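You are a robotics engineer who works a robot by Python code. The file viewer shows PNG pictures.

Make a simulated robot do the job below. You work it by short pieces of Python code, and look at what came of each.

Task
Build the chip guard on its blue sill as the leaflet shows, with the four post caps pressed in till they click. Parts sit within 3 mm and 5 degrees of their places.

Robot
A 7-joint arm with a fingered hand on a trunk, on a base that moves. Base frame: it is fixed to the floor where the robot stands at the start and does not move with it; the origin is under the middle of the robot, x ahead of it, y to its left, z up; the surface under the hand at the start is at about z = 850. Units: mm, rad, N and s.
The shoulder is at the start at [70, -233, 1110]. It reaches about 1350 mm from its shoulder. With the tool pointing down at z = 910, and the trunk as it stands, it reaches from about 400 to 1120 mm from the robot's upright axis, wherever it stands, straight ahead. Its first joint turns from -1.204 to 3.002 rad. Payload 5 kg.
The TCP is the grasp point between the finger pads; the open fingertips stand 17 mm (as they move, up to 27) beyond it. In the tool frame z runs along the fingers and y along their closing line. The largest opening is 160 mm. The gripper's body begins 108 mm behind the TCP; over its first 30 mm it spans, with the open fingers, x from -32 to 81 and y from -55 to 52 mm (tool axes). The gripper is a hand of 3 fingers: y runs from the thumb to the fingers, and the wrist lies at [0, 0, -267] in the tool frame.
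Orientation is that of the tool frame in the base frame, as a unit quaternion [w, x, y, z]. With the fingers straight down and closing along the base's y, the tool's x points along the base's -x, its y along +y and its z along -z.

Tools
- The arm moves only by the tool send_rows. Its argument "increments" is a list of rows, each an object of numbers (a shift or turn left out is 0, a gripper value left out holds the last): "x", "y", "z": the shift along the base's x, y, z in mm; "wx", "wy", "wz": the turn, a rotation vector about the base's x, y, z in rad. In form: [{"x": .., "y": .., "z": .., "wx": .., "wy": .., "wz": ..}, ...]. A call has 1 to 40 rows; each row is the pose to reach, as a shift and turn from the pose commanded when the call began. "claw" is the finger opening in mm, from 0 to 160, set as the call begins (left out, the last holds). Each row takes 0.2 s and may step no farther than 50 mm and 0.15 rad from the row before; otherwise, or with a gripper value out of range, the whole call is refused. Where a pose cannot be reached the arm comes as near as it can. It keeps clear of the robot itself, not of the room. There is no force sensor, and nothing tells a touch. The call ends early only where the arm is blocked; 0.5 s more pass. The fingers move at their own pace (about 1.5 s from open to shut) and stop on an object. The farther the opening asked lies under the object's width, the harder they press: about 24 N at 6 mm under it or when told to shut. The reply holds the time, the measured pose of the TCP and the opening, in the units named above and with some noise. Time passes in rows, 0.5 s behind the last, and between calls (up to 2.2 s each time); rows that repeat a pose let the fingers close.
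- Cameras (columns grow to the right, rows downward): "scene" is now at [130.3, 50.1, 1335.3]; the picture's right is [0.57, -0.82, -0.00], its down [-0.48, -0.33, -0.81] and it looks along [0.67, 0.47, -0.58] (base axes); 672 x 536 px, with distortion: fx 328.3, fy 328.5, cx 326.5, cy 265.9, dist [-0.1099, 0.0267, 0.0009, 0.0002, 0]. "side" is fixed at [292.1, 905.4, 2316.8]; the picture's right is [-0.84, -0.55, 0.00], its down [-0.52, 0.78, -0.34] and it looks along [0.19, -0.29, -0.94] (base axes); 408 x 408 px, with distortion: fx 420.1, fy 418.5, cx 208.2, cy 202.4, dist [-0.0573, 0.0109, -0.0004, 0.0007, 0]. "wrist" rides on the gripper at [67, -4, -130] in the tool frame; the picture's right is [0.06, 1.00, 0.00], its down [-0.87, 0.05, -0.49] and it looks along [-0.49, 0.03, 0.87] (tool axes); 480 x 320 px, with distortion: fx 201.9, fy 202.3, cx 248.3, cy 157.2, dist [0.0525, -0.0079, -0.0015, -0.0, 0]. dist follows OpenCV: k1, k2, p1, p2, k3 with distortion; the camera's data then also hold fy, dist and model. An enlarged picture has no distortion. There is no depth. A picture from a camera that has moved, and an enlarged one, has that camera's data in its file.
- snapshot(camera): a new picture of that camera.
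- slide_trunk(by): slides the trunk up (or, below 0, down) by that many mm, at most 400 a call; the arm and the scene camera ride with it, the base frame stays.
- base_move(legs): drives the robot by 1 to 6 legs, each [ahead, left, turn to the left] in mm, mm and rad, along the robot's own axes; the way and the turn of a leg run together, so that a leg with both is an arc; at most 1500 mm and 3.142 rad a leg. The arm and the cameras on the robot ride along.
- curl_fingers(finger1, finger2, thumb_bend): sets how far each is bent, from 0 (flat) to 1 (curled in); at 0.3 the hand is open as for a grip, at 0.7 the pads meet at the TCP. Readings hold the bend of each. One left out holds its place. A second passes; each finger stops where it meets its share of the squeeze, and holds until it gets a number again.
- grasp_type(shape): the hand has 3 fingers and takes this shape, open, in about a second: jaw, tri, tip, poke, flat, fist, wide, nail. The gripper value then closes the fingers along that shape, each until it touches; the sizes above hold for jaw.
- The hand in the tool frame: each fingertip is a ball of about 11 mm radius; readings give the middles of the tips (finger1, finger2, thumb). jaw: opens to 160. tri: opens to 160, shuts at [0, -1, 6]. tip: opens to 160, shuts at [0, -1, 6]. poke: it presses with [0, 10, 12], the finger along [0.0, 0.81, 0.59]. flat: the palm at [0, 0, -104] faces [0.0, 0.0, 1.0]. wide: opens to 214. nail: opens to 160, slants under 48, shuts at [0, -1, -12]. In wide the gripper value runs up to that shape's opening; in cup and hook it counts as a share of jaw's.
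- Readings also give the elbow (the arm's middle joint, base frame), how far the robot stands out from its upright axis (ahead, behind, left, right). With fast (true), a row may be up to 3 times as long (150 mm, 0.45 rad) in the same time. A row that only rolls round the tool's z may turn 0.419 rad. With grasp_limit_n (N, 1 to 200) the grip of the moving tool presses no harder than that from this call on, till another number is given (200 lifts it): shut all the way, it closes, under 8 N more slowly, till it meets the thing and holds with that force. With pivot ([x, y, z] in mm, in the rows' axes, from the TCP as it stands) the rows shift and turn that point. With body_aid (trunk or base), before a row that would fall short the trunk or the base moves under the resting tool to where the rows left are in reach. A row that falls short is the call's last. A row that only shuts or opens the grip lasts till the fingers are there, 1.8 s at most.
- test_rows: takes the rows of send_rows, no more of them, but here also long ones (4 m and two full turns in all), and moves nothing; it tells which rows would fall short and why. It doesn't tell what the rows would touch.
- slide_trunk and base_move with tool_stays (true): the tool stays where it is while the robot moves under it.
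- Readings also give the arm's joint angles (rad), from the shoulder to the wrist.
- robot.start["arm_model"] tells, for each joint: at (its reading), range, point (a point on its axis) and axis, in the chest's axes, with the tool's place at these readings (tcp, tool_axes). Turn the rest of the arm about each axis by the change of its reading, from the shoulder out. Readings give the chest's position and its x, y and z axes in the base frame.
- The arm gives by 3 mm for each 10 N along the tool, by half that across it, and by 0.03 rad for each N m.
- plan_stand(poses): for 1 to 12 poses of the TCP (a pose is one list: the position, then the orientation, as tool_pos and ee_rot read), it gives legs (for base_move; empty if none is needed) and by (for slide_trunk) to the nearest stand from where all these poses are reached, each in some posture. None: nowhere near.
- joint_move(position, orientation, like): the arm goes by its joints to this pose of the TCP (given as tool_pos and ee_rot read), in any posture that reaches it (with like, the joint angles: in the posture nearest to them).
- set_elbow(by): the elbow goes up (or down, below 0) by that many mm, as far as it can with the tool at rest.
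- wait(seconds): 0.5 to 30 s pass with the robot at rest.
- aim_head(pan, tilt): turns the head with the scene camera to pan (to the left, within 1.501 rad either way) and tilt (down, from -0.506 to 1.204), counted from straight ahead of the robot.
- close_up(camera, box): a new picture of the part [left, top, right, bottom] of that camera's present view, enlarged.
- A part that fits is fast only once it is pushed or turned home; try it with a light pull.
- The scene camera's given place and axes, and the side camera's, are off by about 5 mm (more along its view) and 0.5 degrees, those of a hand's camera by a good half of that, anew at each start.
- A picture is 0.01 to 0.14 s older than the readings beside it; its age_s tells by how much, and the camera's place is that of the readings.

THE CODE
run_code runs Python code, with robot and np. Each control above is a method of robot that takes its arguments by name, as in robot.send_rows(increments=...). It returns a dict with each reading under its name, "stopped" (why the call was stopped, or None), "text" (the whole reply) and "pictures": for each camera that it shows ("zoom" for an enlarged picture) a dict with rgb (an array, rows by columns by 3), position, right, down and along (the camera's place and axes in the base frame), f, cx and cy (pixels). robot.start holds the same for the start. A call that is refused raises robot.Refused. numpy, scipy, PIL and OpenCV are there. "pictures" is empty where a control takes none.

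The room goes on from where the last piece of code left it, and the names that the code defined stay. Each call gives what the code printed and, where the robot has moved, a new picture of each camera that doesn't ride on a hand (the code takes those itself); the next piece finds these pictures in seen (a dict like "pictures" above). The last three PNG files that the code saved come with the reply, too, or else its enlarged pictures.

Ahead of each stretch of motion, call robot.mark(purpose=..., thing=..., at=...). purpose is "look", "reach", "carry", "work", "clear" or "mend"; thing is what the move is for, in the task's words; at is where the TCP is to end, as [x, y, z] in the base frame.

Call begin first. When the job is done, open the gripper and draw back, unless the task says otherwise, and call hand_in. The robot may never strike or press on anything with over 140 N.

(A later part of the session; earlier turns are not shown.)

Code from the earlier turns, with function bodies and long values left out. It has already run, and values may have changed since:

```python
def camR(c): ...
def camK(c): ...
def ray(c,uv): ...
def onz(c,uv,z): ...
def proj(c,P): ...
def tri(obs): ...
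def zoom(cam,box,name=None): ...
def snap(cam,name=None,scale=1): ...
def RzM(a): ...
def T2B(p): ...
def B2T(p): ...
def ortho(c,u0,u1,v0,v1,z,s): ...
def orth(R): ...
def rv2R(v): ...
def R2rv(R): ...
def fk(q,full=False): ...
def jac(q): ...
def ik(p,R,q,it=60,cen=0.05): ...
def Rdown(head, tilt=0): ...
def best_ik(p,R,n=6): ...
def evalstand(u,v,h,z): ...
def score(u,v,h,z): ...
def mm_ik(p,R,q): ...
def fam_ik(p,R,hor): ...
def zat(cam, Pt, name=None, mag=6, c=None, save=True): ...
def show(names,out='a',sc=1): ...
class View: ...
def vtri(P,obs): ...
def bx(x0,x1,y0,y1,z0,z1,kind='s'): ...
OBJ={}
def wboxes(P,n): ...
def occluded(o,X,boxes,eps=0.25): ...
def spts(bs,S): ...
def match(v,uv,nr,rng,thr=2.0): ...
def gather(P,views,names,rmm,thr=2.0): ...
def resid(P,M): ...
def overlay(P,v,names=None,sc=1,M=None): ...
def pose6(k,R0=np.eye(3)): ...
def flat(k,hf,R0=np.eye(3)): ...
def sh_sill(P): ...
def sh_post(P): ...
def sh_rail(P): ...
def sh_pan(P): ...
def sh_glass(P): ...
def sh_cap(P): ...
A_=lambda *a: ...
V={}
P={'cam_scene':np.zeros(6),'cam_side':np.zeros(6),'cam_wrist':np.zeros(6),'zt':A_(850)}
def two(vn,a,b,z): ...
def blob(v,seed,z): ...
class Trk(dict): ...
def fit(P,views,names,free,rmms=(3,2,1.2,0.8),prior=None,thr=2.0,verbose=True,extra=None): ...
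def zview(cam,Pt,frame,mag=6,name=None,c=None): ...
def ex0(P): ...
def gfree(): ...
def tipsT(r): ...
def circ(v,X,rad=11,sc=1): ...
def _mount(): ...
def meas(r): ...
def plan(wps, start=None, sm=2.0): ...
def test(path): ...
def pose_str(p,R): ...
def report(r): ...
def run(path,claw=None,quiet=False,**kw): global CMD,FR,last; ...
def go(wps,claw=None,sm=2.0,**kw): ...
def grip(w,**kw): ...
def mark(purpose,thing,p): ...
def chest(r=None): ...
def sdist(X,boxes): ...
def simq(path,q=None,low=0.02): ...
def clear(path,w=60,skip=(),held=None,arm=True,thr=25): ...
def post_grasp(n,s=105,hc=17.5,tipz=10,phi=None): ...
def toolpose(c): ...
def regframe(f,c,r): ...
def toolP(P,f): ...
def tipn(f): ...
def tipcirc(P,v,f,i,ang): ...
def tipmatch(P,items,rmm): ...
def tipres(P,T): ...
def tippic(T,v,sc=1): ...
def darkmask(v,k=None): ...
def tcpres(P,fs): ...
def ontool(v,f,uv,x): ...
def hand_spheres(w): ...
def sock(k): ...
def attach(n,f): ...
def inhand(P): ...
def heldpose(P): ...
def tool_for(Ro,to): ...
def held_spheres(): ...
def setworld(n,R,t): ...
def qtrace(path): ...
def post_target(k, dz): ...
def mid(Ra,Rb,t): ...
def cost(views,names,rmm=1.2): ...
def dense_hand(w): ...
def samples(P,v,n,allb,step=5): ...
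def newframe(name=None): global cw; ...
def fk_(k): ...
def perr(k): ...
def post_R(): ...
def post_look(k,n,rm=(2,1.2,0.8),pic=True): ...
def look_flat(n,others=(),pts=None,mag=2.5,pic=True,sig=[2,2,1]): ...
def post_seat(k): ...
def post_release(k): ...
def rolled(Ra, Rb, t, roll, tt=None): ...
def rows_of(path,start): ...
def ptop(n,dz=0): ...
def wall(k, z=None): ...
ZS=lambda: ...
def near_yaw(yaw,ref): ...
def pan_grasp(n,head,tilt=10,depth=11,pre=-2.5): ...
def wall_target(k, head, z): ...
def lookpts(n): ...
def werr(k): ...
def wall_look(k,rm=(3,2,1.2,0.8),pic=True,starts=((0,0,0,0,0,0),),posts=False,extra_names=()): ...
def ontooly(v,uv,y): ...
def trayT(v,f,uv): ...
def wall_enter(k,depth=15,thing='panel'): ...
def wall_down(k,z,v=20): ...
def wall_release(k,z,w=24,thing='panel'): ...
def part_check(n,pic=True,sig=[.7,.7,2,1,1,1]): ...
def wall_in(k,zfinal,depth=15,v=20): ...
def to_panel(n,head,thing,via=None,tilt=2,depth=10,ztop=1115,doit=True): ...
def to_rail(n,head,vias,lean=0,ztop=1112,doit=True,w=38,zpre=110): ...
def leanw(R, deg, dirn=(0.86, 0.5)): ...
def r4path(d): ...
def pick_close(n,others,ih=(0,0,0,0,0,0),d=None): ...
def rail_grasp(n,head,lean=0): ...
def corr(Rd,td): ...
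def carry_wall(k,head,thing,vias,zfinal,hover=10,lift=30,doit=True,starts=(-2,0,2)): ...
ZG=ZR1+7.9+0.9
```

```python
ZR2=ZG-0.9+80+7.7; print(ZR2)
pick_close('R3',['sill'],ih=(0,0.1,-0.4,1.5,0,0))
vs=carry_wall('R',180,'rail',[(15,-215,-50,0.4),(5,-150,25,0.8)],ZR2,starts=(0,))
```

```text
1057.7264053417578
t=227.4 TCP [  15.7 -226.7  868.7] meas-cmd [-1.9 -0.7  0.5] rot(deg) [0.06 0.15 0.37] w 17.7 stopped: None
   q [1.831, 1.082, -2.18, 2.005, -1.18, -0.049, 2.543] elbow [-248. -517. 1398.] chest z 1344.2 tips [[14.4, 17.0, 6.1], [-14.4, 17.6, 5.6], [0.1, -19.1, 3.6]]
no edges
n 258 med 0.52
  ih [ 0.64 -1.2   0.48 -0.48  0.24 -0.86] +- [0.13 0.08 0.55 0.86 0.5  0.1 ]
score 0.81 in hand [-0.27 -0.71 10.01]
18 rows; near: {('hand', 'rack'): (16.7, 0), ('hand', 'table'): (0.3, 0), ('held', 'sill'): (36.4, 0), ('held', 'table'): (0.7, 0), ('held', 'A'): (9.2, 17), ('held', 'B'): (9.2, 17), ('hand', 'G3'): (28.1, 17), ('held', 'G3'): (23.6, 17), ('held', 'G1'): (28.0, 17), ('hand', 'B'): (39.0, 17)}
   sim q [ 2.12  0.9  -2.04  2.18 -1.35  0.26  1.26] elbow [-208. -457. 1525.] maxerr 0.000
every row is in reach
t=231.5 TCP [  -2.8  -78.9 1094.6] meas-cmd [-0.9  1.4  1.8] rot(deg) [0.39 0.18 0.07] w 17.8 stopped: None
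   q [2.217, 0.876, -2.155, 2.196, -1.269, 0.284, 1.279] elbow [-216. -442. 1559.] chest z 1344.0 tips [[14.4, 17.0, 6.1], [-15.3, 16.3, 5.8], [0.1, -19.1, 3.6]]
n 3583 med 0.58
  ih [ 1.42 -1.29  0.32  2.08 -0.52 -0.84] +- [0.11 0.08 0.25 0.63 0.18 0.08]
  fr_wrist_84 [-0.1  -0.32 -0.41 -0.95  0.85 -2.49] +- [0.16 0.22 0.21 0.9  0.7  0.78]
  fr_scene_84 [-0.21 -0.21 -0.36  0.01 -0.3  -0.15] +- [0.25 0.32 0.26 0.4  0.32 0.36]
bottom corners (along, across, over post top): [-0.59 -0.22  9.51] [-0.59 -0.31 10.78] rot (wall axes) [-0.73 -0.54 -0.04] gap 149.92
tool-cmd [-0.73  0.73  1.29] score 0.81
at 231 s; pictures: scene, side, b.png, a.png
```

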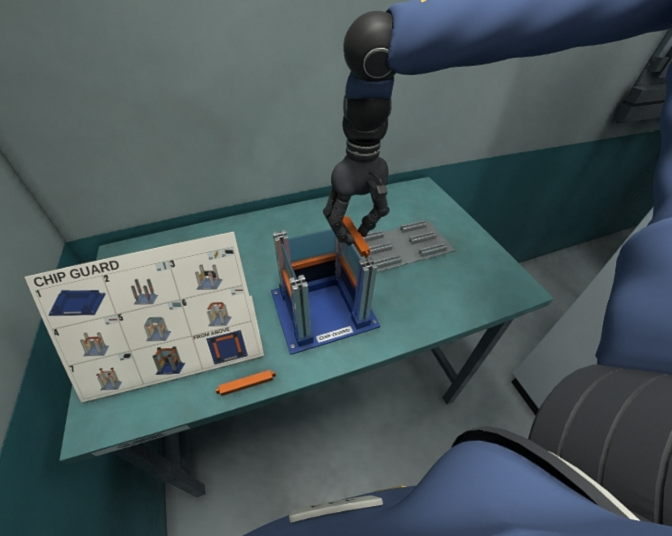

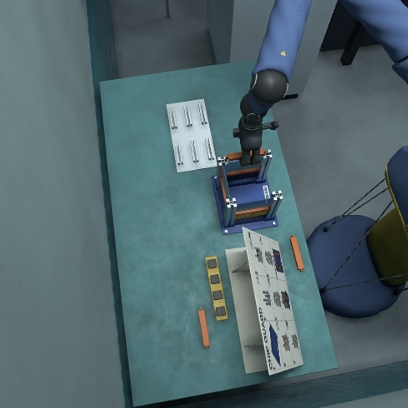

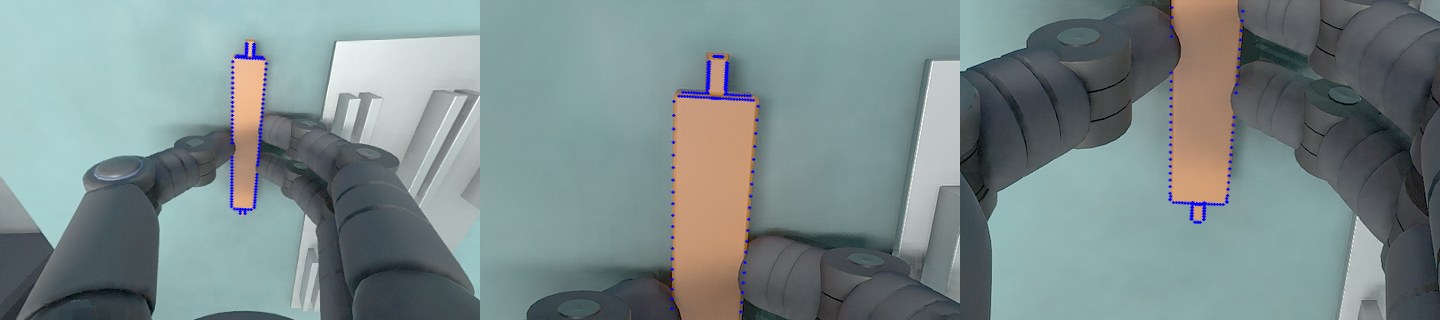

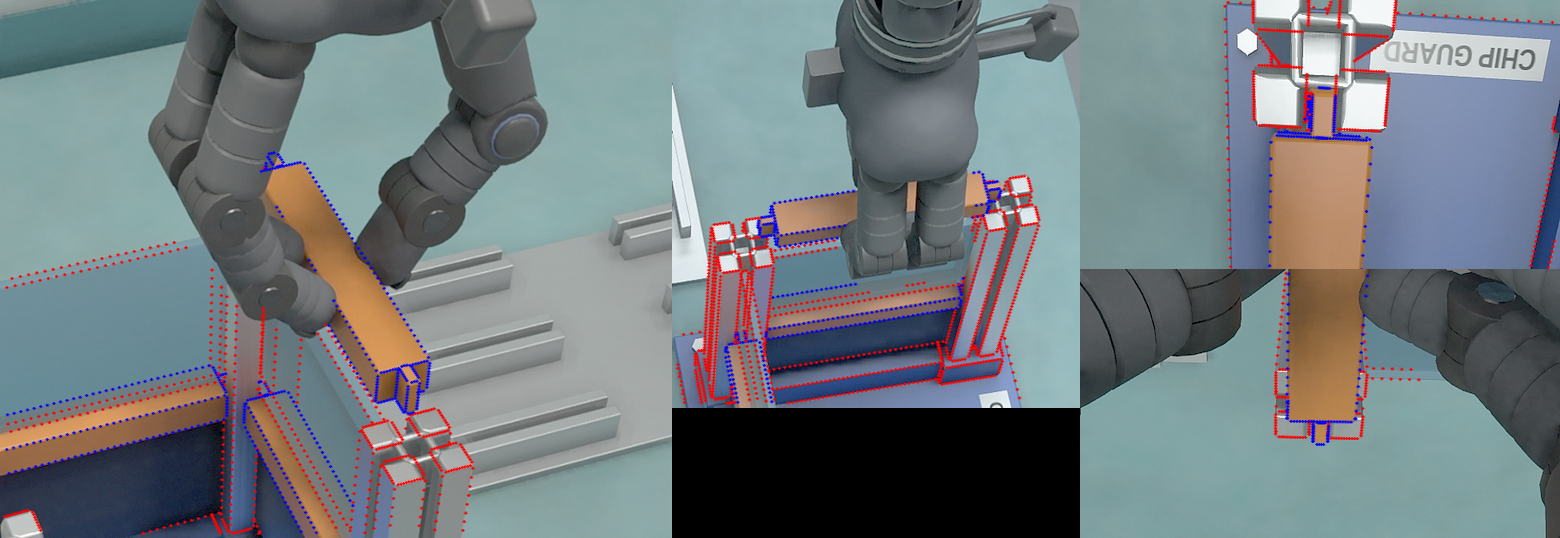

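```python
r=wall_enter('R',17.2); vs=wall_look('R',rm=(2,1.2,0.8)); print('over its place',heldpose(P)[1][2]-ZR2)
```

```text
bottom corners (along, across, over post top): [-0.59 -0.22  9.51] [-0.59 -0.31 10.78] rot (wall axes) [-0.73 -0.54 -0.04] gap 149.92
t=232.9 TCP [  -1.1  -79.  1067.5] meas-cmd [0.1 1.2 1.9] rot(deg) [ 0.2   0.04 -0.07] w 17.8 stopped: None
   q [2.175, 0.88, -2.175, 2.192, -1.234, 0.244, 1.274] elbow [-210. -446. 1545.] chest z 1348.8 tips [[14.4, 17.0, 6.1], [-15.5, 17.3, 5.4], [0.1, -19.1, 3.6]]
n 3785 med 0.57
  ih [ 1.35 -1.32 -0.03  2.32 -0.28 -0.83] +- [0.1  0.07 0.23 0.67 0.19 0.08]
  fr_wrist_85 [ 0.12  0.66 -0.53  0.71 -0.97 -1.61] +- [0.15 0.23 0.17 1.1  0.77 0.74]
  fr_scene_85 [-0.2  -0.22 -0.39  0.04 -0.26 -0.3 ] +- [0.24 0.3  0.25 0.37 0.31 0.36]
bottom corners (along, across, over post top): [  0.22   0.23 -16.09] [  0.22  -0.03 -15.94] rot (wall axes) [-0.26 -0.06 -0.11] gap 149.92
tool-cmd [-0.69  0.9   2.01] score 0.86
over its place 0.37067855627287827
at 233 s; pictures: scene, side, a.png
```

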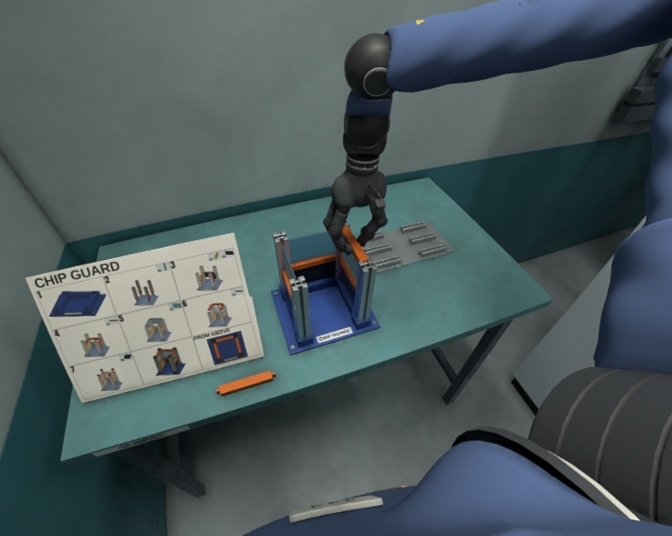

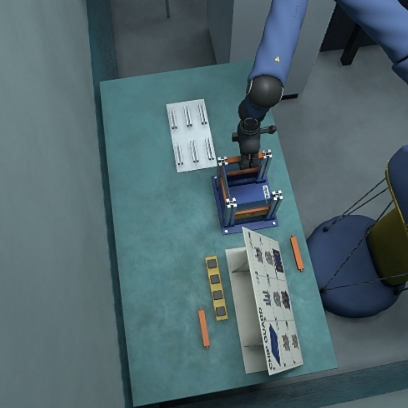

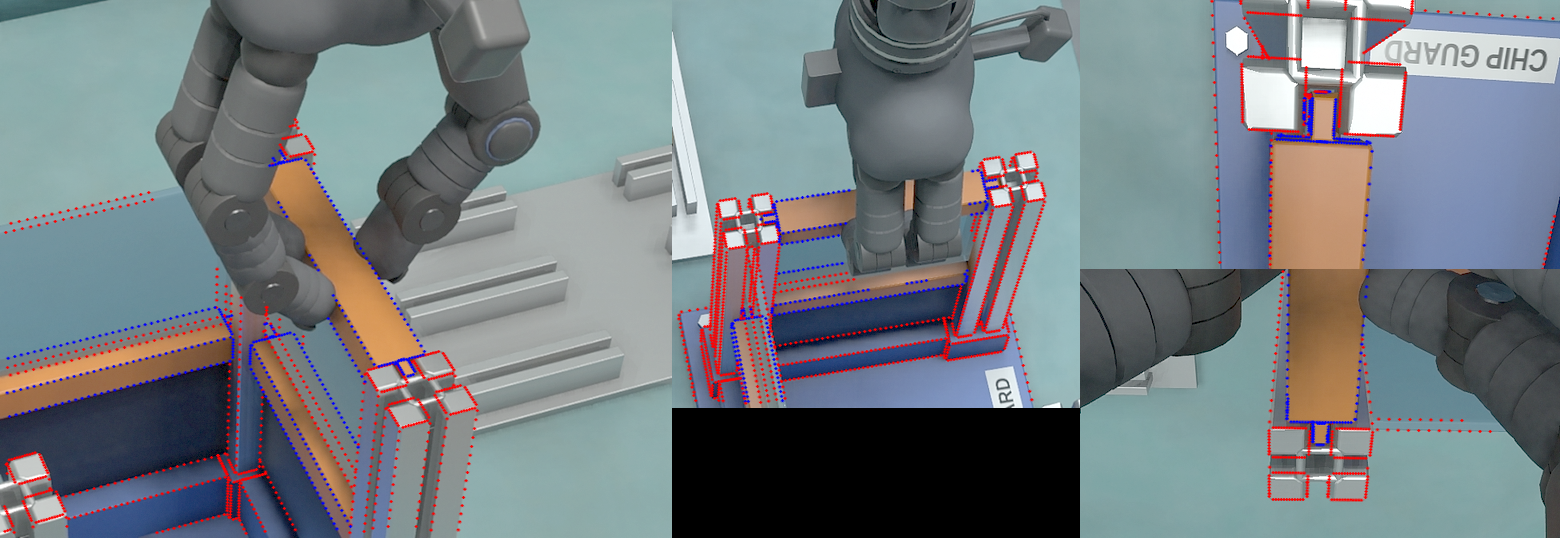

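```python
wall_release('R',ZR2+0.3,w=35,thing='rail')
OFF=A_(-0.8,0.9,0.8)
path=to_rail('R1',270,[(-95,40,1120,0.45),(-160,190,1085,0.9)],w=35,zpre=90,ztop=1105,doit=False); print(qtrace(path)[::3])
```

```text
bottom corners (along, across, over post top): [  0.22   0.23 -16.09] [  0.22  -0.03 -15.94] rot (wall axes) [-0.26 -0.06 -0.11] gap 149.92
t=234.1 TCP [  -1.8  -77.9 1067.8] meas-cmd [-0.7  2.3  2.2] rot(deg) [ 0.2   0.04 -0.07] w 35.9 stopped: None
   q [2.173, 0.881, -2.175, 2.192, -1.232, 0.243, 1.274] elbow [-209. -443. 1544.] chest z 1348.6 tips [[15.3, 28.3, 5.6], [-15.2, 27.1, 6.3], [0.0, -29.8, 3.8]]
21 rows; near: {('hand', 'R3'): (7.6, 0), ('hand', 'G3'): (18.2, 0), ('hand', 'D'): (20.8, 9), ('hand', 'R1'): (6.9, 19), ('hand', 'leaf'): (10.6, 20), ('hand', 'table'): (-0.7, 20), ('hand', 'leafbase'): (14.5, 20)}
   sim q [ 1.81  0.2  -2.15  2.24 -1.01 -0.13  0.39] elbow [  -4. -106. 1458.] maxerr 0.000
every row is in reach
[[   2.17    0.88   -2.18    2.18   -1.24    0.25    1.26 -208.7  -447.93 1546.55    0.  ]
 [   2.22    0.83   -2.13    2.24   -1.25    0.31    1.16 -206.89 -430.61 1575.4     0.  ]
 [   2.23    0.73   -2.07    2.35   -1.2     0.33    0.99 -179.41 -384.9  1602.53    0.  ]
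 [   2.19    0.57   -2.      2.4    -1.13    0.3     0.83 -132.24 -305.88 1620.46    0.  ]
 [   2.13    0.38   -1.95    2.4    -1.08    0.24    0.64  -86.35 -205.24 1622.14    0.  ]
 [   1.96    0.24   -2.05    2.32   -1.04    0.03    0.46  -29.93 -132.51 1539.69    0.  ]
 [   1.82    0.2    -2.14    2.25   -1.01   -0.11    0.4    -5.62 -108.5  1466.86    0.  ]]
at 234 s; pictures: scene, side
```

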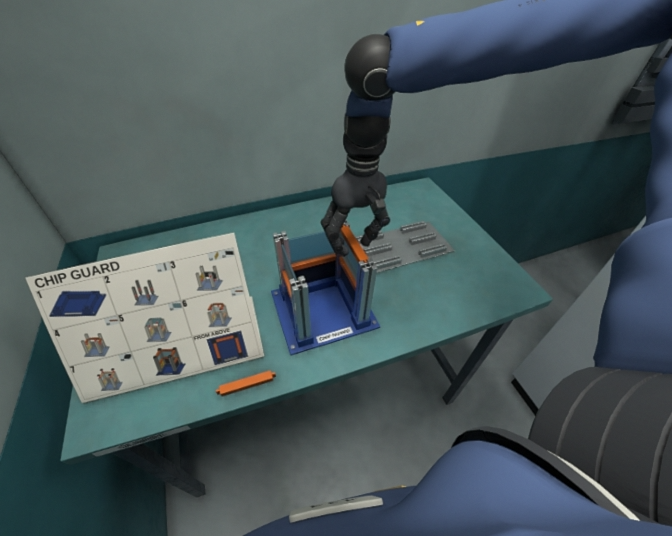

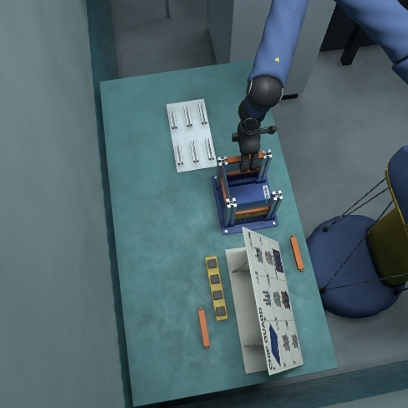

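```python
path=to_rail('R1',270,[(-110,30,1128,0.45),(-168,190,1090,0.9)],w=35,zpre=80,ztop=1110); part_check('R3',sig=[.7,.7,2,2,1,1])
```

```text
21 rows; near: {('hand', 'R3'): (7.6, 0), ('hand', 'G3'): (18.2, 0), ('hand', 'R1'): (6.9, 19), ('hand', 'leaf'): (10.6, 20), ('hand', 'table'): (-0.7, 20), ('hand', 'leafbase'): (14.5, 20)}
   sim q [ 1.81  0.2  -2.15  2.24 -1.01 -0.13  0.39] elbow [  -3. -107. 1458.] maxerr 0.000
every row is in reach
t=238.8 TCP [-147.9  221.6  869.9] meas-cmd [ 0.7 -0.1  1.8] rot(deg) [ 0.21  0.09 -0.06] w 36.0 stopped: None
   q [1.812, 0.201, -2.143, 2.258, -1.014, -0.133, 0.401] elbow [  -3. -106. 1461.] chest z 1345.5 tips [[15.3, 28.3, 5.6], [-15.2, 27.1, 6.3], [0.0, -29.8, 3.8]]
n 265 med 0.46
  fr_wrist_87 [ 0.24  0.28 -0.17  0.22 -0.27  0.13] +- [0.42 0.43 0.34 1.86 1.86 1.76]
  R1 [-148.86  222.49   90.99] +- [0.34 0.34 0.11]
moved [ 0.49 -0.1  -0.02] tool-cmd [-1.11  0.26  1.29] [0.26 0.15 0.02] score 0.91
tool - grasp [-0.8  -0.53  0.49]
R3 shift from its place [ 0.28 -0.26  0.08  1.7  -0.15  0.14] score 0.84
at 239 s; pictures: scene, side, a.png, b.png
```

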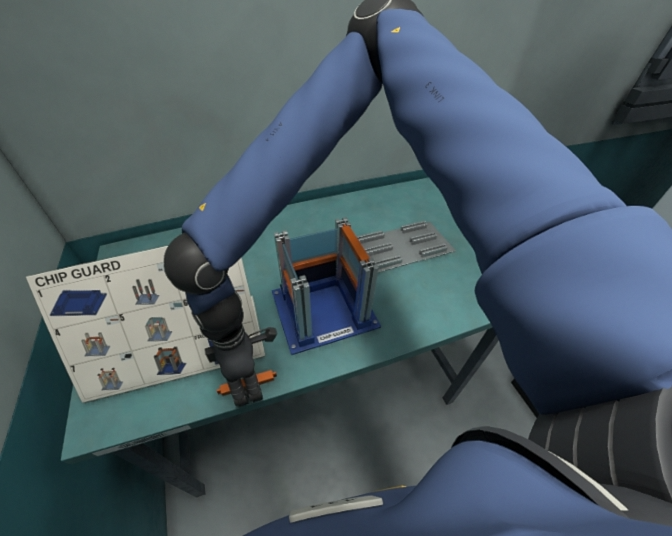

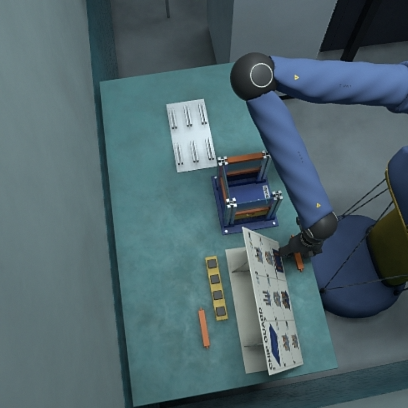

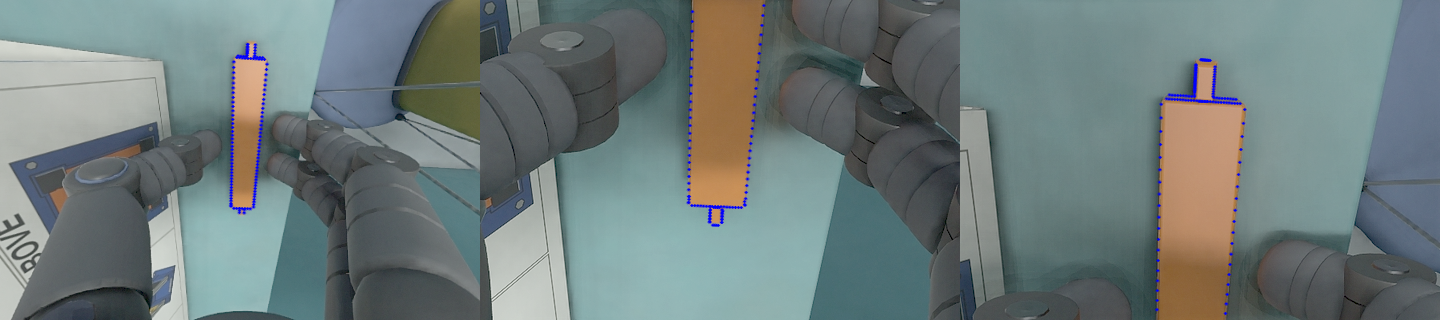

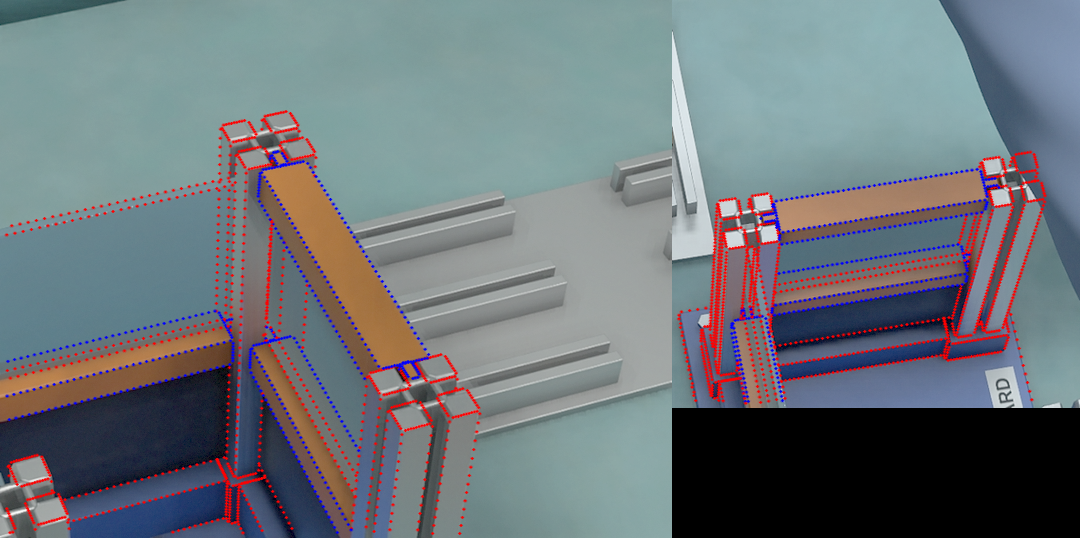

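```python
pick_close('R1',['sill'],ih=(0,0.1,-0.4,2,0,0),d=(0.4,0.3,-0.3))
vs=carry_wall('L',180,'rail',[(-165,195,-40,0.25),(-95,105,28,0.75)],ZR2,starts=(0,))
```

```text
t=240.3 TCP [-148.8  222.5  868.2] meas-cmd [-0.7  0.5  0.4] rot(deg) [ 0.21  0.09 -0.06] w 14.9 stopped: None
   q [1.81, 0.199, -2.145, 2.257, -1.012, -0.133, 0.401] elbow [  -4. -100. 1461.] chest z 1345.5 tips [[14.8, 18.6, 5.2], [-15.3, 18.1, 6.2], [0.6, -18.4, 4.0]]
no edges
n 241 med 0.52
  ih [-0.59 -0.65  0.   -0.58  0.17 -0.05] +- [0.13 0.09 0.54 1.08 0.51 0.11]
score 0.87 in hand [ 0.07 -0.24  9.59]
19 rows; near: {('hand', 'leaf'): (12.4, 0), ('hand', 'leafbase'): (22.1, 0), ('hand', 'table'): (-0.1, 0), ('held', 'table'): (0.5, 0), ('hand', 'D'): (30.7, 12), ('held', 'D'): (8.8, 18), ('held', 'C'): (8.6, 18), ('hand', 'G2'): (28.1, 18), ('held', 'G2'): (25.4, 18), ('held', 'G1'): (27.8, 18), ('hand', 'C'): (38.5, 18)}
   sim q [ 2.13  0.63 -2.06  2.17 -1.18  0.29  1.52] elbow [-129. -332. 1583.] maxerr 0.000
every row is in reach
t=244.6 TCP [  -5.4   70.8 1093.6] meas-cmd [-2.1  1.6  1.2] rot(deg) [-0.05 -0.25  0.09] w 14.8 stopped: None
   q [2.149, 0.62, -2.056, 2.187, -1.175, 0.288, 1.538] elbow [-132. -326. 1590.] chest z 1344.4 tips [[14.8, 18.6, 5.2], [-15.3, 18.1, 6.2], [0.6, -18.4, 4.0]]
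n 4011 med 0.56
  ih [-0.71 -0.86  0.54  1.53 -0.45 -0.1 ] +- [0.1  0.07 0.26 0.57 0.2  0.07]
  fr_wrist_89 [-0.18  0.74 -0.73  0.39 -1.16 -1.82] +- [0.17 0.24 0.21 1.03 0.85 0.78]
  fr_scene_89 [-0.3  -0.16 -0.18  0.11 -0.42 -0.46] +- [0.23 0.3  0.25 0.37 0.29 0.34]
bottom corners (along, across, over post top): [-0.05 -0.65  8.13] [-0.07 -0.    9.9 ] rot (wall axes) [-0.1  -0.75  0.28] gap 149.64
tool-cmd [-1.19  0.66  1.23] score 0.8
at 245 s; pictures: scene, side, b.png, a.png
```

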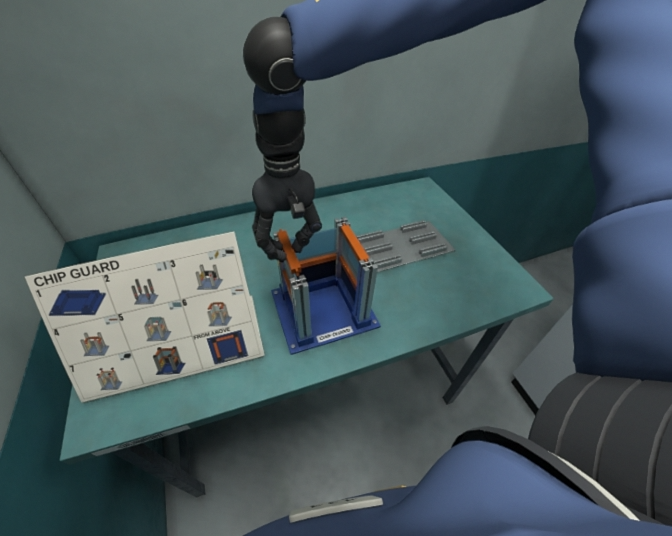

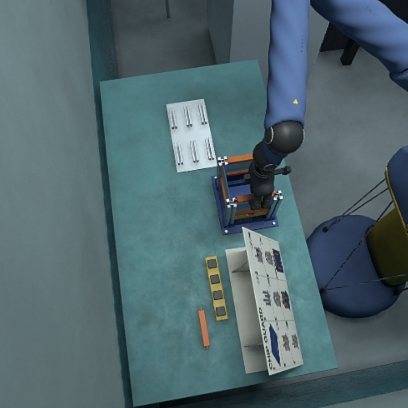

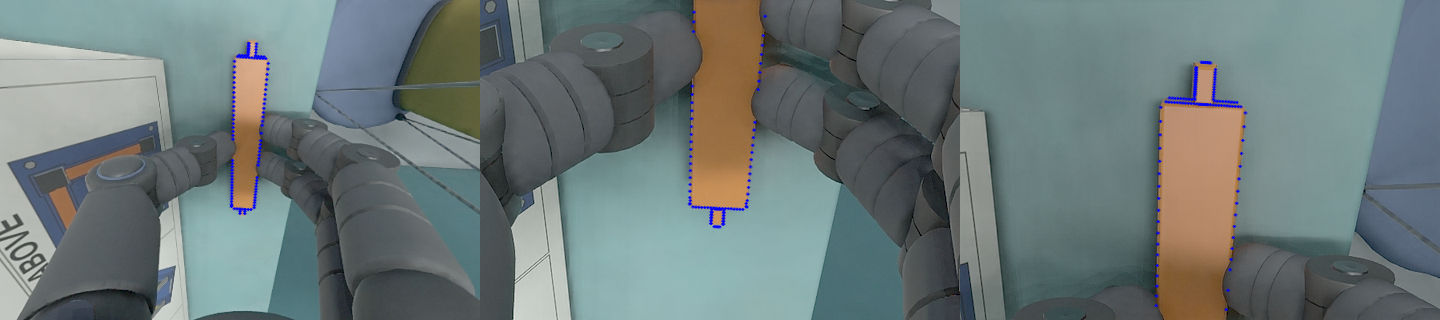

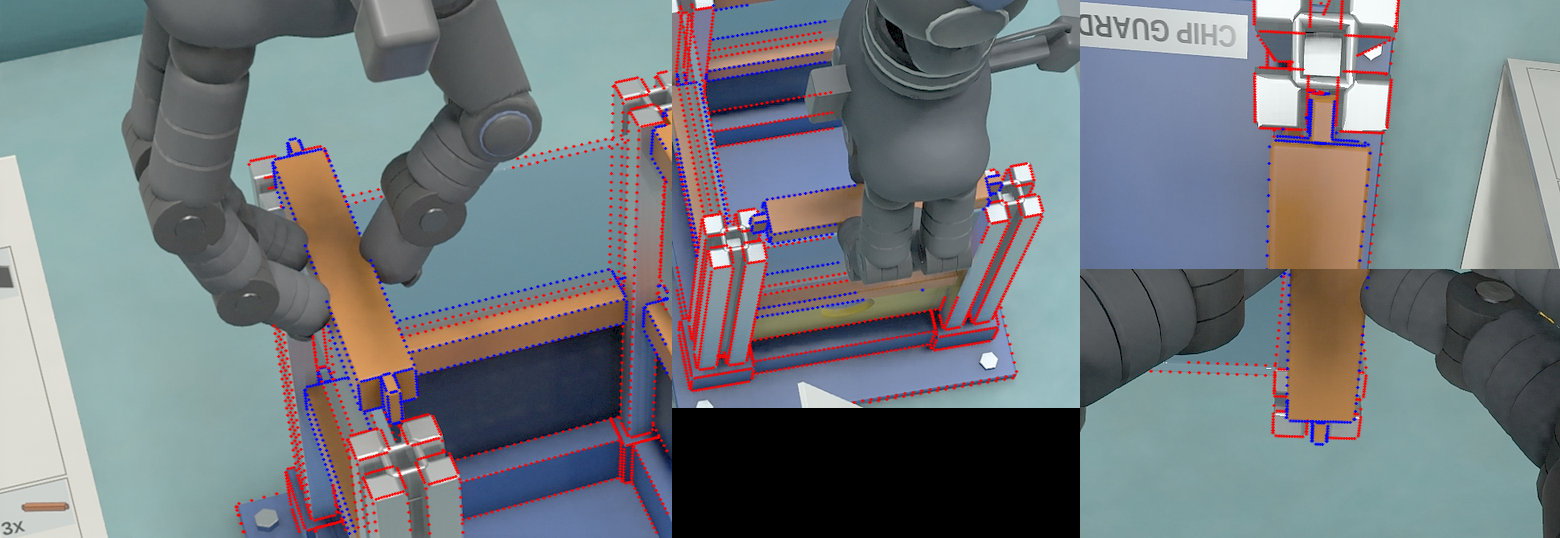

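```python
r=wall_enter('L',17.4); vs=wall_look('L',rm=(2,1.2,0.8)); print('over its place',heldpose(P)[1][2]-ZR2)
```

```text
bottom corners (along, across, over post top): [-0.05 -0.65  8.13] [-0.07 -0.    9.9 ] rot (wall axes) [-0.1  -0.75  0.28] gap 149.64
t=246.2 TCP [  -4.8   70.1 1068.2] meas-cmd [-1.6  0.6  2.1] rot(deg) [ 0.15 -0.25  0.01] w 14.8 stopped: None
   q [2.105, 0.618, -2.066, 2.18, -1.162, 0.255, 1.539] elbow [-122. -329. 1570.] chest z 1344.5 tips [[14.8, 18.6, 5.2], [-15.3, 18.1, 6.2], [0.6, -18.4, 4.0]]
n 4191 med 0.56
  ih [-0.68 -0.79  0.17  1.56 -0.51 -0.07] +- [0.1  0.07 0.25 0.66 0.2  0.07]
  fr_wrist_90 [-0.17  0.69 -0.54 -0.41  0.19 -0.06] +- [0.16 0.22 0.16 1.05 0.83 0.73]
  fr_scene_90 [-0.37 -0.11 -0.13 -0.04 -0.34 -0.17] +- [0.22 0.29 0.25 0.36 0.29 0.33]
bottom corners (along, across, over post top): [  0.41   0.77 -16.13] [  0.41   0.32 -15.68] rot (wall axes) [ 0.1  -0.19 -0.19] gap 149.64
tool-cmd [-0.64  1.14  2.26] score 0.84
over its place 0.8483432989289668
at 246 s; pictures: scene, side, a.png
```

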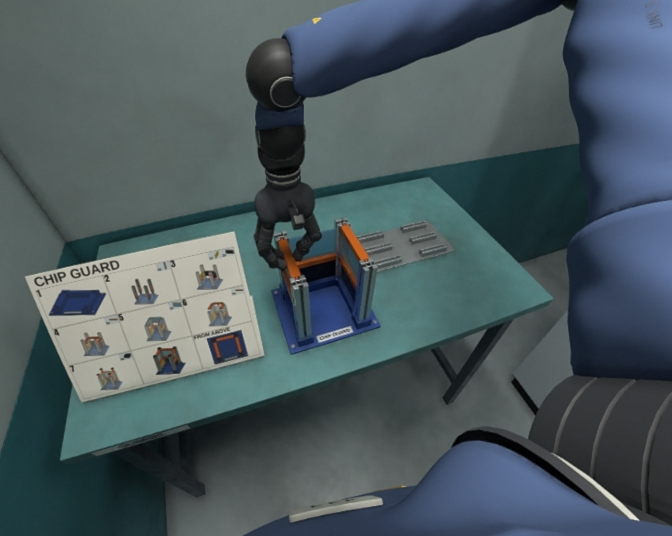

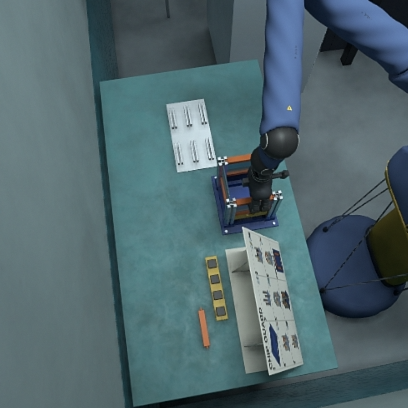

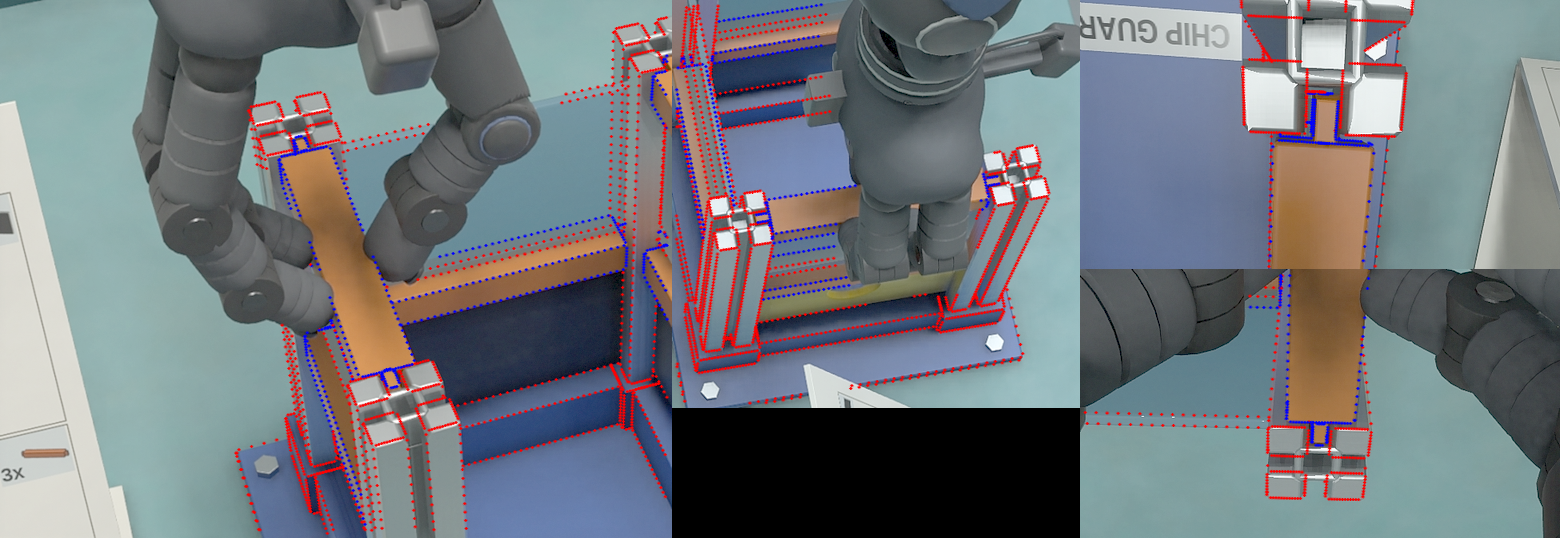

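```python
wall_release('L',ZR2+0.7,w=33,thing='rail')
q=V['d0_caps'].onz(P,[(146,33),(211,22),(281,403),(212,407)],865); print(q)
OBJ['tray']=(lambda P:[bx(-20.5,20.5,-110.5,110.5,0,14,'o')],lambda P:(RzM(np.radians(0.74)),A_(153.1,296.7,851)))
OFF=A_(-1.0,0.8,0.9)
path=to_rail('R6',270,[(180,85,1125,0.4),(245,300,1050,0.85)],w=33,zpre=90,ztop=1112,doit=False); print(qtrace(path)[::3])
```

```text
bottom corners (along, across, over post top): [  0.41   0.77 -16.13] [  0.41   0.32 -15.68] rot (wall axes) [ 0.1  -0.19 -0.19] gap 149.64
t=247.3 TCP [  -3.7   70.7 1067. ] meas-cmd [-0.5  1.2  0.9] rot(deg) [ 0.15 -0.25  0.01] w 32.9 stopped: None
   q [2.103, 0.618, -2.066, 2.18, -1.162, 0.253, 1.539] elbow [-122. -329. 1570.] chest z 1344.4 tips [[14.3, 26.7, 6.7], [-14.8, 26.8, 6.8], [0.8, -28.3, 5.5]]
[[173.45 187.91 865.  ]
 [134.34 187.53 865.  ]
 [131.96 409.05 865.  ]
 [170.68 404.96 865.  ]]
21 rows; near: {('hand', 'R1'): (6.5, 0), ('hand', 'G2'): (18.5, 0), ('hand', 'R6'): (5.7, 19), ('hand', 'c4'): (7.5, 20), ('hand', 'tray'): (4.4, 20), ('hand', 'table'): (-0.8, 20)}
   sim q [ 1.77 -0.2  -2.32  1.13 -0.91  0.49 -0.12] elbow [ -19.  111. 1430.] maxerr 0.000
every row is in reach
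[[   2.1     0.62   -2.07    2.16   -1.17    0.27    1.52 -121.6  -329.95 1570.72    0.  ]
 [   2.15    0.58   -2.07    2.02   -1.19    0.37    1.23 -122.94 -310.45 1595.49    0.  ]
 [   2.13    0.45   -2.15    1.72   -1.17    0.46    0.66  -92.74 -245.95 1601.44    0.  ]
 [   2.06    0.24   -2.18    1.53   -1.1     0.5     0.31  -50.82 -131.11 1586.01    0.  ]
 [   1.99    0.01   -2.23    1.32   -1.03    0.57    0.    -30.7    -4.53 1552.11    0.  ]
 [   1.89   -0.15   -2.27    1.2    -0.96    0.55   -0.1   -26.88   87.92 1495.38    0.  ]
 [   1.79   -0.19   -2.31    1.14   -0.91    0.5    -0.11  -19.56  109.81 1437.55    0.  ]]
at 247 s; pictures: scene, side
```

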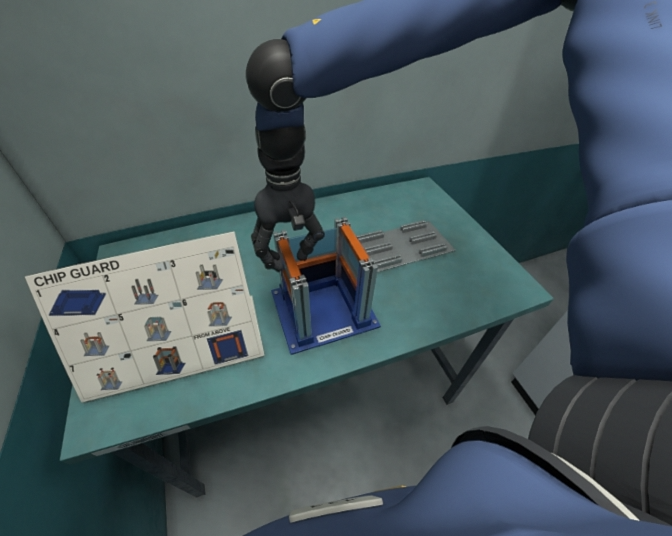

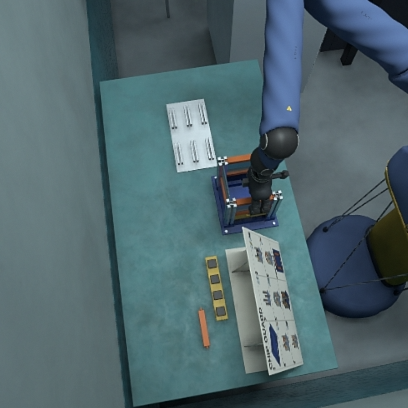

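```python
OFF=A_(-1.0,0.8,0.9)
path=to_rail('R6',270,[(180,85,1125,0.4),(245,300,1050,0.85)],w=33,zpre=90,ztop=1112)
part_check('R1',sig=[.7,.7,2,2,1,1])
```

```text
21 rows; near: {('hand', 'R1'): (6.5, 0), ('hand', 'G2'): (18.5, 0), ('hand', 'R6'): (5.7, 19), ('hand', 'c4'): (7.5, 20), ('hand', 'tray'): (4.4, 20), ('hand', 'table'): (-0.8, 20)}
   sim q [ 1.77 -0.2  -2.32  1.13 -0.91  0.49 -0.12] elbow [ -19.  111. 1430.] maxerr 0.000
every row is in reach
t=252.0 TCP [215.9 424.9 869.6] meas-cmd [-1.3  2.4  1.6] rot(deg) [0.06 0.15 0.13] w 33.4 stopped: None
   q [1.719, -0.15, -2.168, 1.127, -1.054, 0.384, -0.208] elbow [  -7.   92. 1406.] chest z 1344.8 tips [[14.3, 26.7, 6.7], [-15.1, 27.6, 6.0], [0.5, -29.4, 5.3]]
n 412 med 0.57
  fr_wrist_92 [ 0.03  1.04  0.75  0.48 -0.3   0.2 ] +- [0.31 0.32 0.28 1.82 1.82 1.66]
  R6 [216.37 423.42  90.42] +- [0.18 0.19 0.11]
moved [ 0.23  0.08 -0.03] tool-cmd [-1.65  1.89  0.76] [0.17 0.08 0.21] score 0.9
tool - grasp [-0.88  1.01 -0.14]
R1 shift from its place [-0.11  0.36 -0.17  0.13 -0.22 -0.23] score 0.59
at 252 s; pictures: scene, side, a.png, b.png
```

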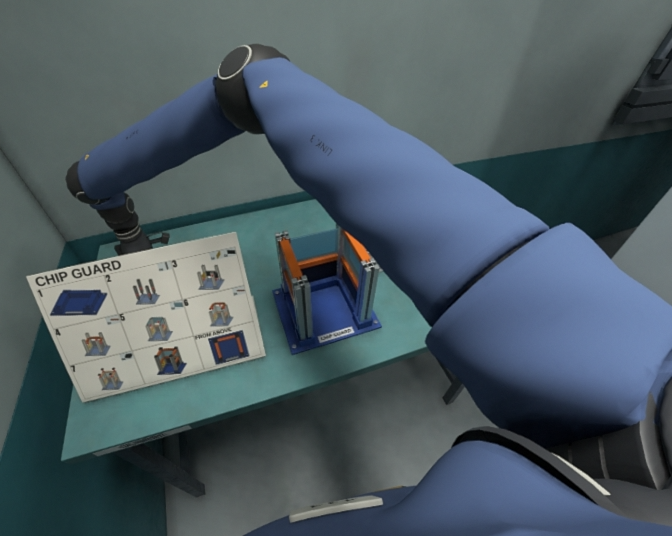

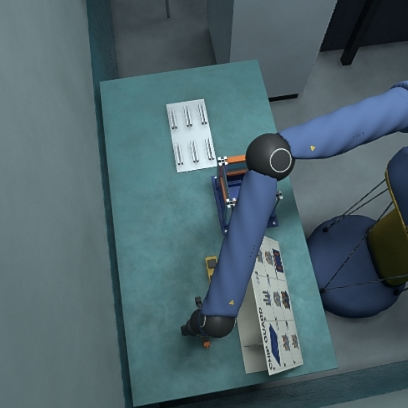

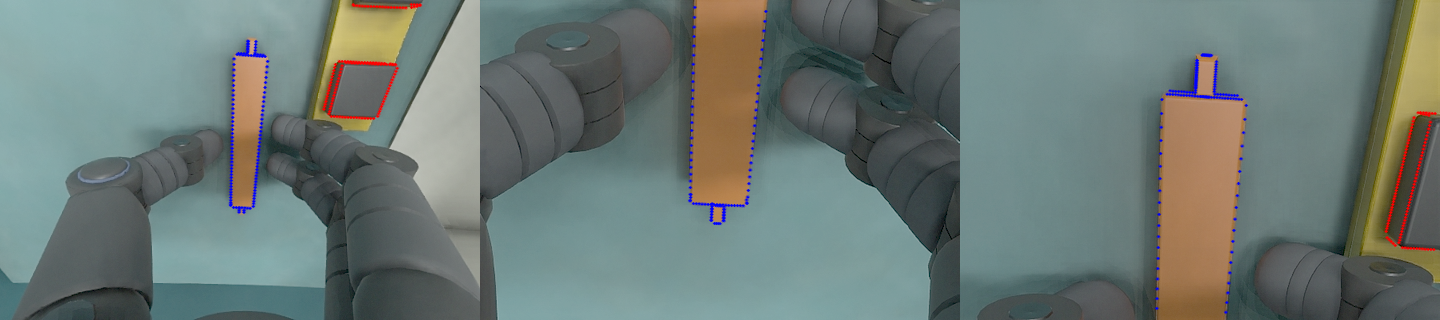

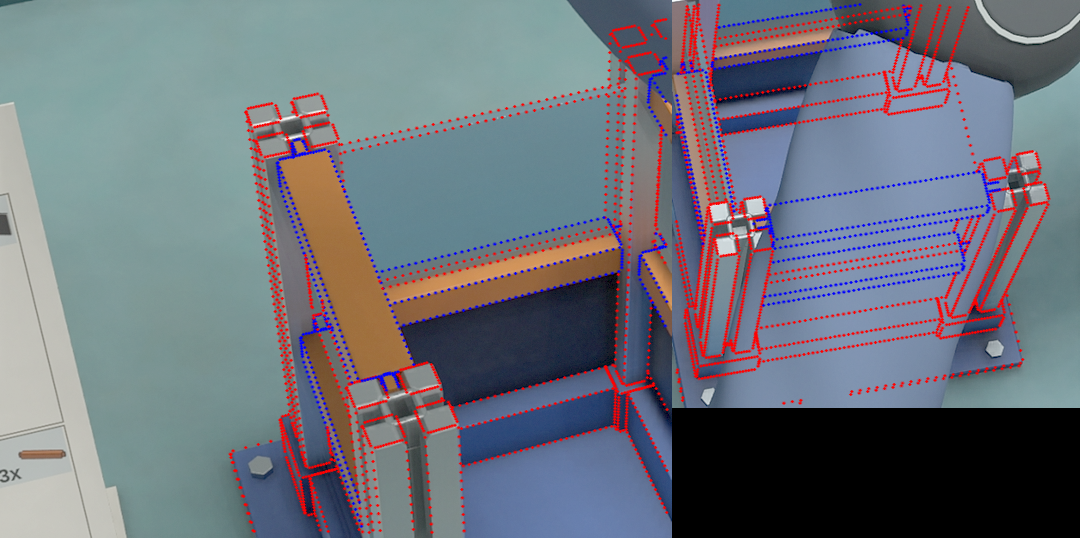

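```python
r=pick_close('R6',['c3','c4'],ih=(0,0.1,-0.4,2,0,0))
path=carry_wall('B',270,'rail',[(222,330,-45,0.3),(215,170,15,0.6),(150,40,25,0.9)],ZR2,starts=(0,),doit=False)
```

```text
t=253.5 TCP [215.9 424.8 869.6] meas-cmd [-1.2  2.3  1.6] rot(deg) [0.1  0.05 0.13] w 17.0 stopped: None
   q [1.719, -0.148, -2.168, 1.127, -1.054, 0.384, -0.208] elbow [  -7.   92. 1406.] chest z 1344.8 tips [[15.1, 17.0, 5.4], [-14.8, 17.6, 5.7], [-0.3, -19.0, 3.6]]
n 248 med 0.57
  ih [ 0.24 -0.41 -1.14 -0.55 -0.16  0.18] +- [0.13 0.09 0.54 1.04 0.52 0.11]
score 0.85 in hand [ 0.96 -0.79 10.06]
20 rows; near: {('hand', 'c4'): (10.3, 0), ('hand', 'tray'): (10.7, 0), ('hand', 'table'): (0.1, 0), ('held', 'tray'): (35.6, 0), ('held', 'table'): (0.8, 0), ('held', 'B'): (9.2, 19), ('held', 'C'): (8.6, 19), ('held', 'R1'): (14.7, 19), ('held', 'R3'): (14.1, 19), ('held', 'G1'): (26.1, 19), ('held', 'G3'): (25.4, 19), ('hand', 'G1'): (29.1, 19), ('held', 'G2'): (28.4, 19), ('hand', 'B'): (39.7, 19), ('hand', 'C'): (39.5, 19)}
   sim q [ 2.17  0.66 -2.19  1.99 -1.19  0.36 -0.3 ] elbow [-144. -347. 1589.] maxerr 0.000
every row is in reach
at 254 s; pictures: scene, side, b.png
```

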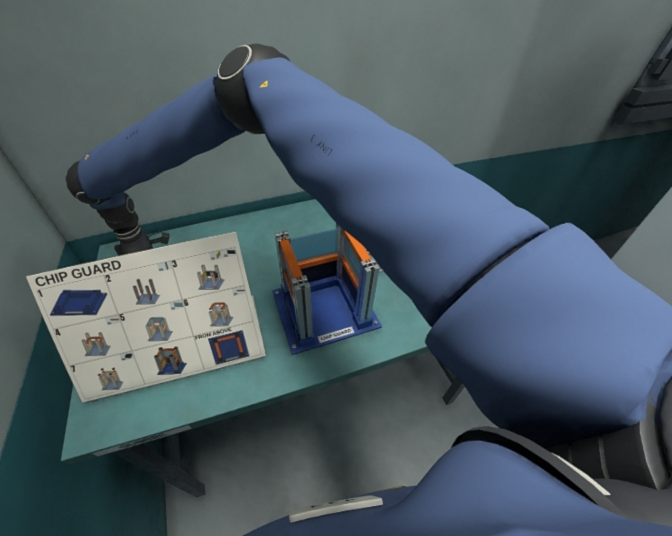

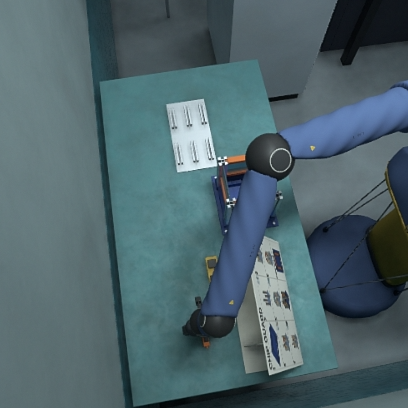

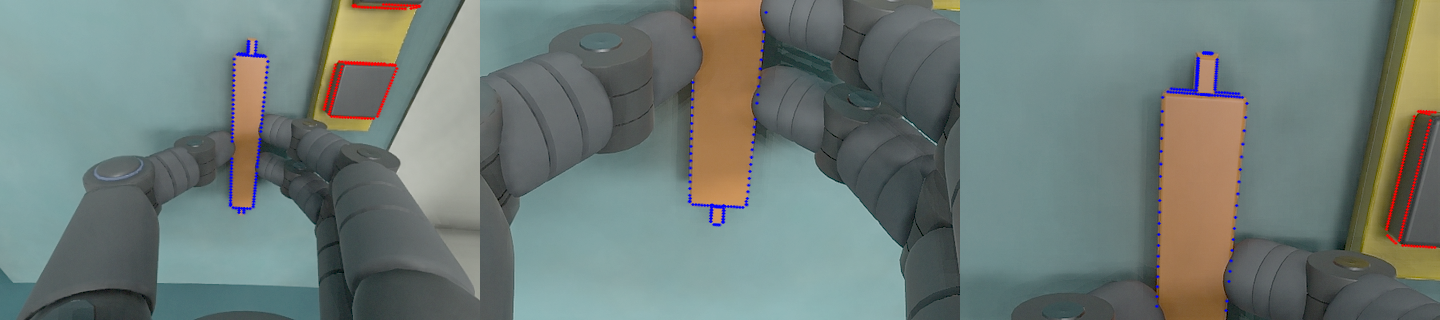

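```python
res=carry_wall('B',270,'rail',[(222,330,-45,0.3),(215,170,15,0.6),(150,40,25,0.9)],ZR2,starts=(0,))
```

```text
20 rows; near: {('hand', 'c4'): (10.3, 0), ('hand', 'tray'): (10.7, 0), ('hand', 'table'): (0.1, 0), ('held', 'tray'): (35.6, 0), ('held', 'table'): (0.8, 0), ('held', 'B'): (9.2, 19), ('held', 'C'): (8.6, 19), ('held', 'R1'): (14.7, 19), ('held', 'R3'): (14.1, 19), ('held', 'G1'): (26.1, 19), ('held', 'G3'): (25.4, 19), ('hand', 'G1'): (29.1, 19), ('held', 'G2'): (28.4, 19), ('hand', 'B'): (39.7, 19), ('hand', 'C'): (39.5, 19)}
   sim q [ 2.17  0.66 -2.19  1.99 -1.19  0.36 -0.3 ] elbow [-144. -347. 1589.] maxerr 0.000
every row is in reach
t=258.1 TCP [  71.    -3.3 1094.7] meas-cmd [-0.8  0.5  1.8] rot(deg) [ 0.07  0.04 -0.12] w 17.0 stopped: None
   q [2.169, 0.658, -2.169, 2.004, -1.197, 0.356, -0.283] elbow [-144. -346. 1593.] chest z 1345.9 tips [[15.1, 17.0, 5.4], [-14.8, 17.6, 5.7], [-0.3, -19.0, 3.6]]
n 3278 med 0.59
  ih [ 0.37 -0.59 -0.94  3.95  0.24  0.09] +- [0.1  0.08 0.26 0.56 0.18 0.08]
  fr_wrist_94 [-0.05  0.06 -0.35  1.22 -2.65 -0.86] +- [0.2  0.22 0.21 0.86 0.97 0.88]
  fr_scene_94 [-0.28 -0.12 -0.2   0.03 -0.26 -0.21] +- [0.26 0.32 0.24 0.4  0.33 0.32]
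bottom corners (along, across, over post top): [ 0.5  -0.44  9.49] [ 0.5  -0.41  9.88] rot (wall axes) [ 2.47 -0.16  0.02] gap 149.95
tool-cmd [-2.08  0.33  1.69] score 0.79
at 258 s; pictures: scene, side, a.png
```

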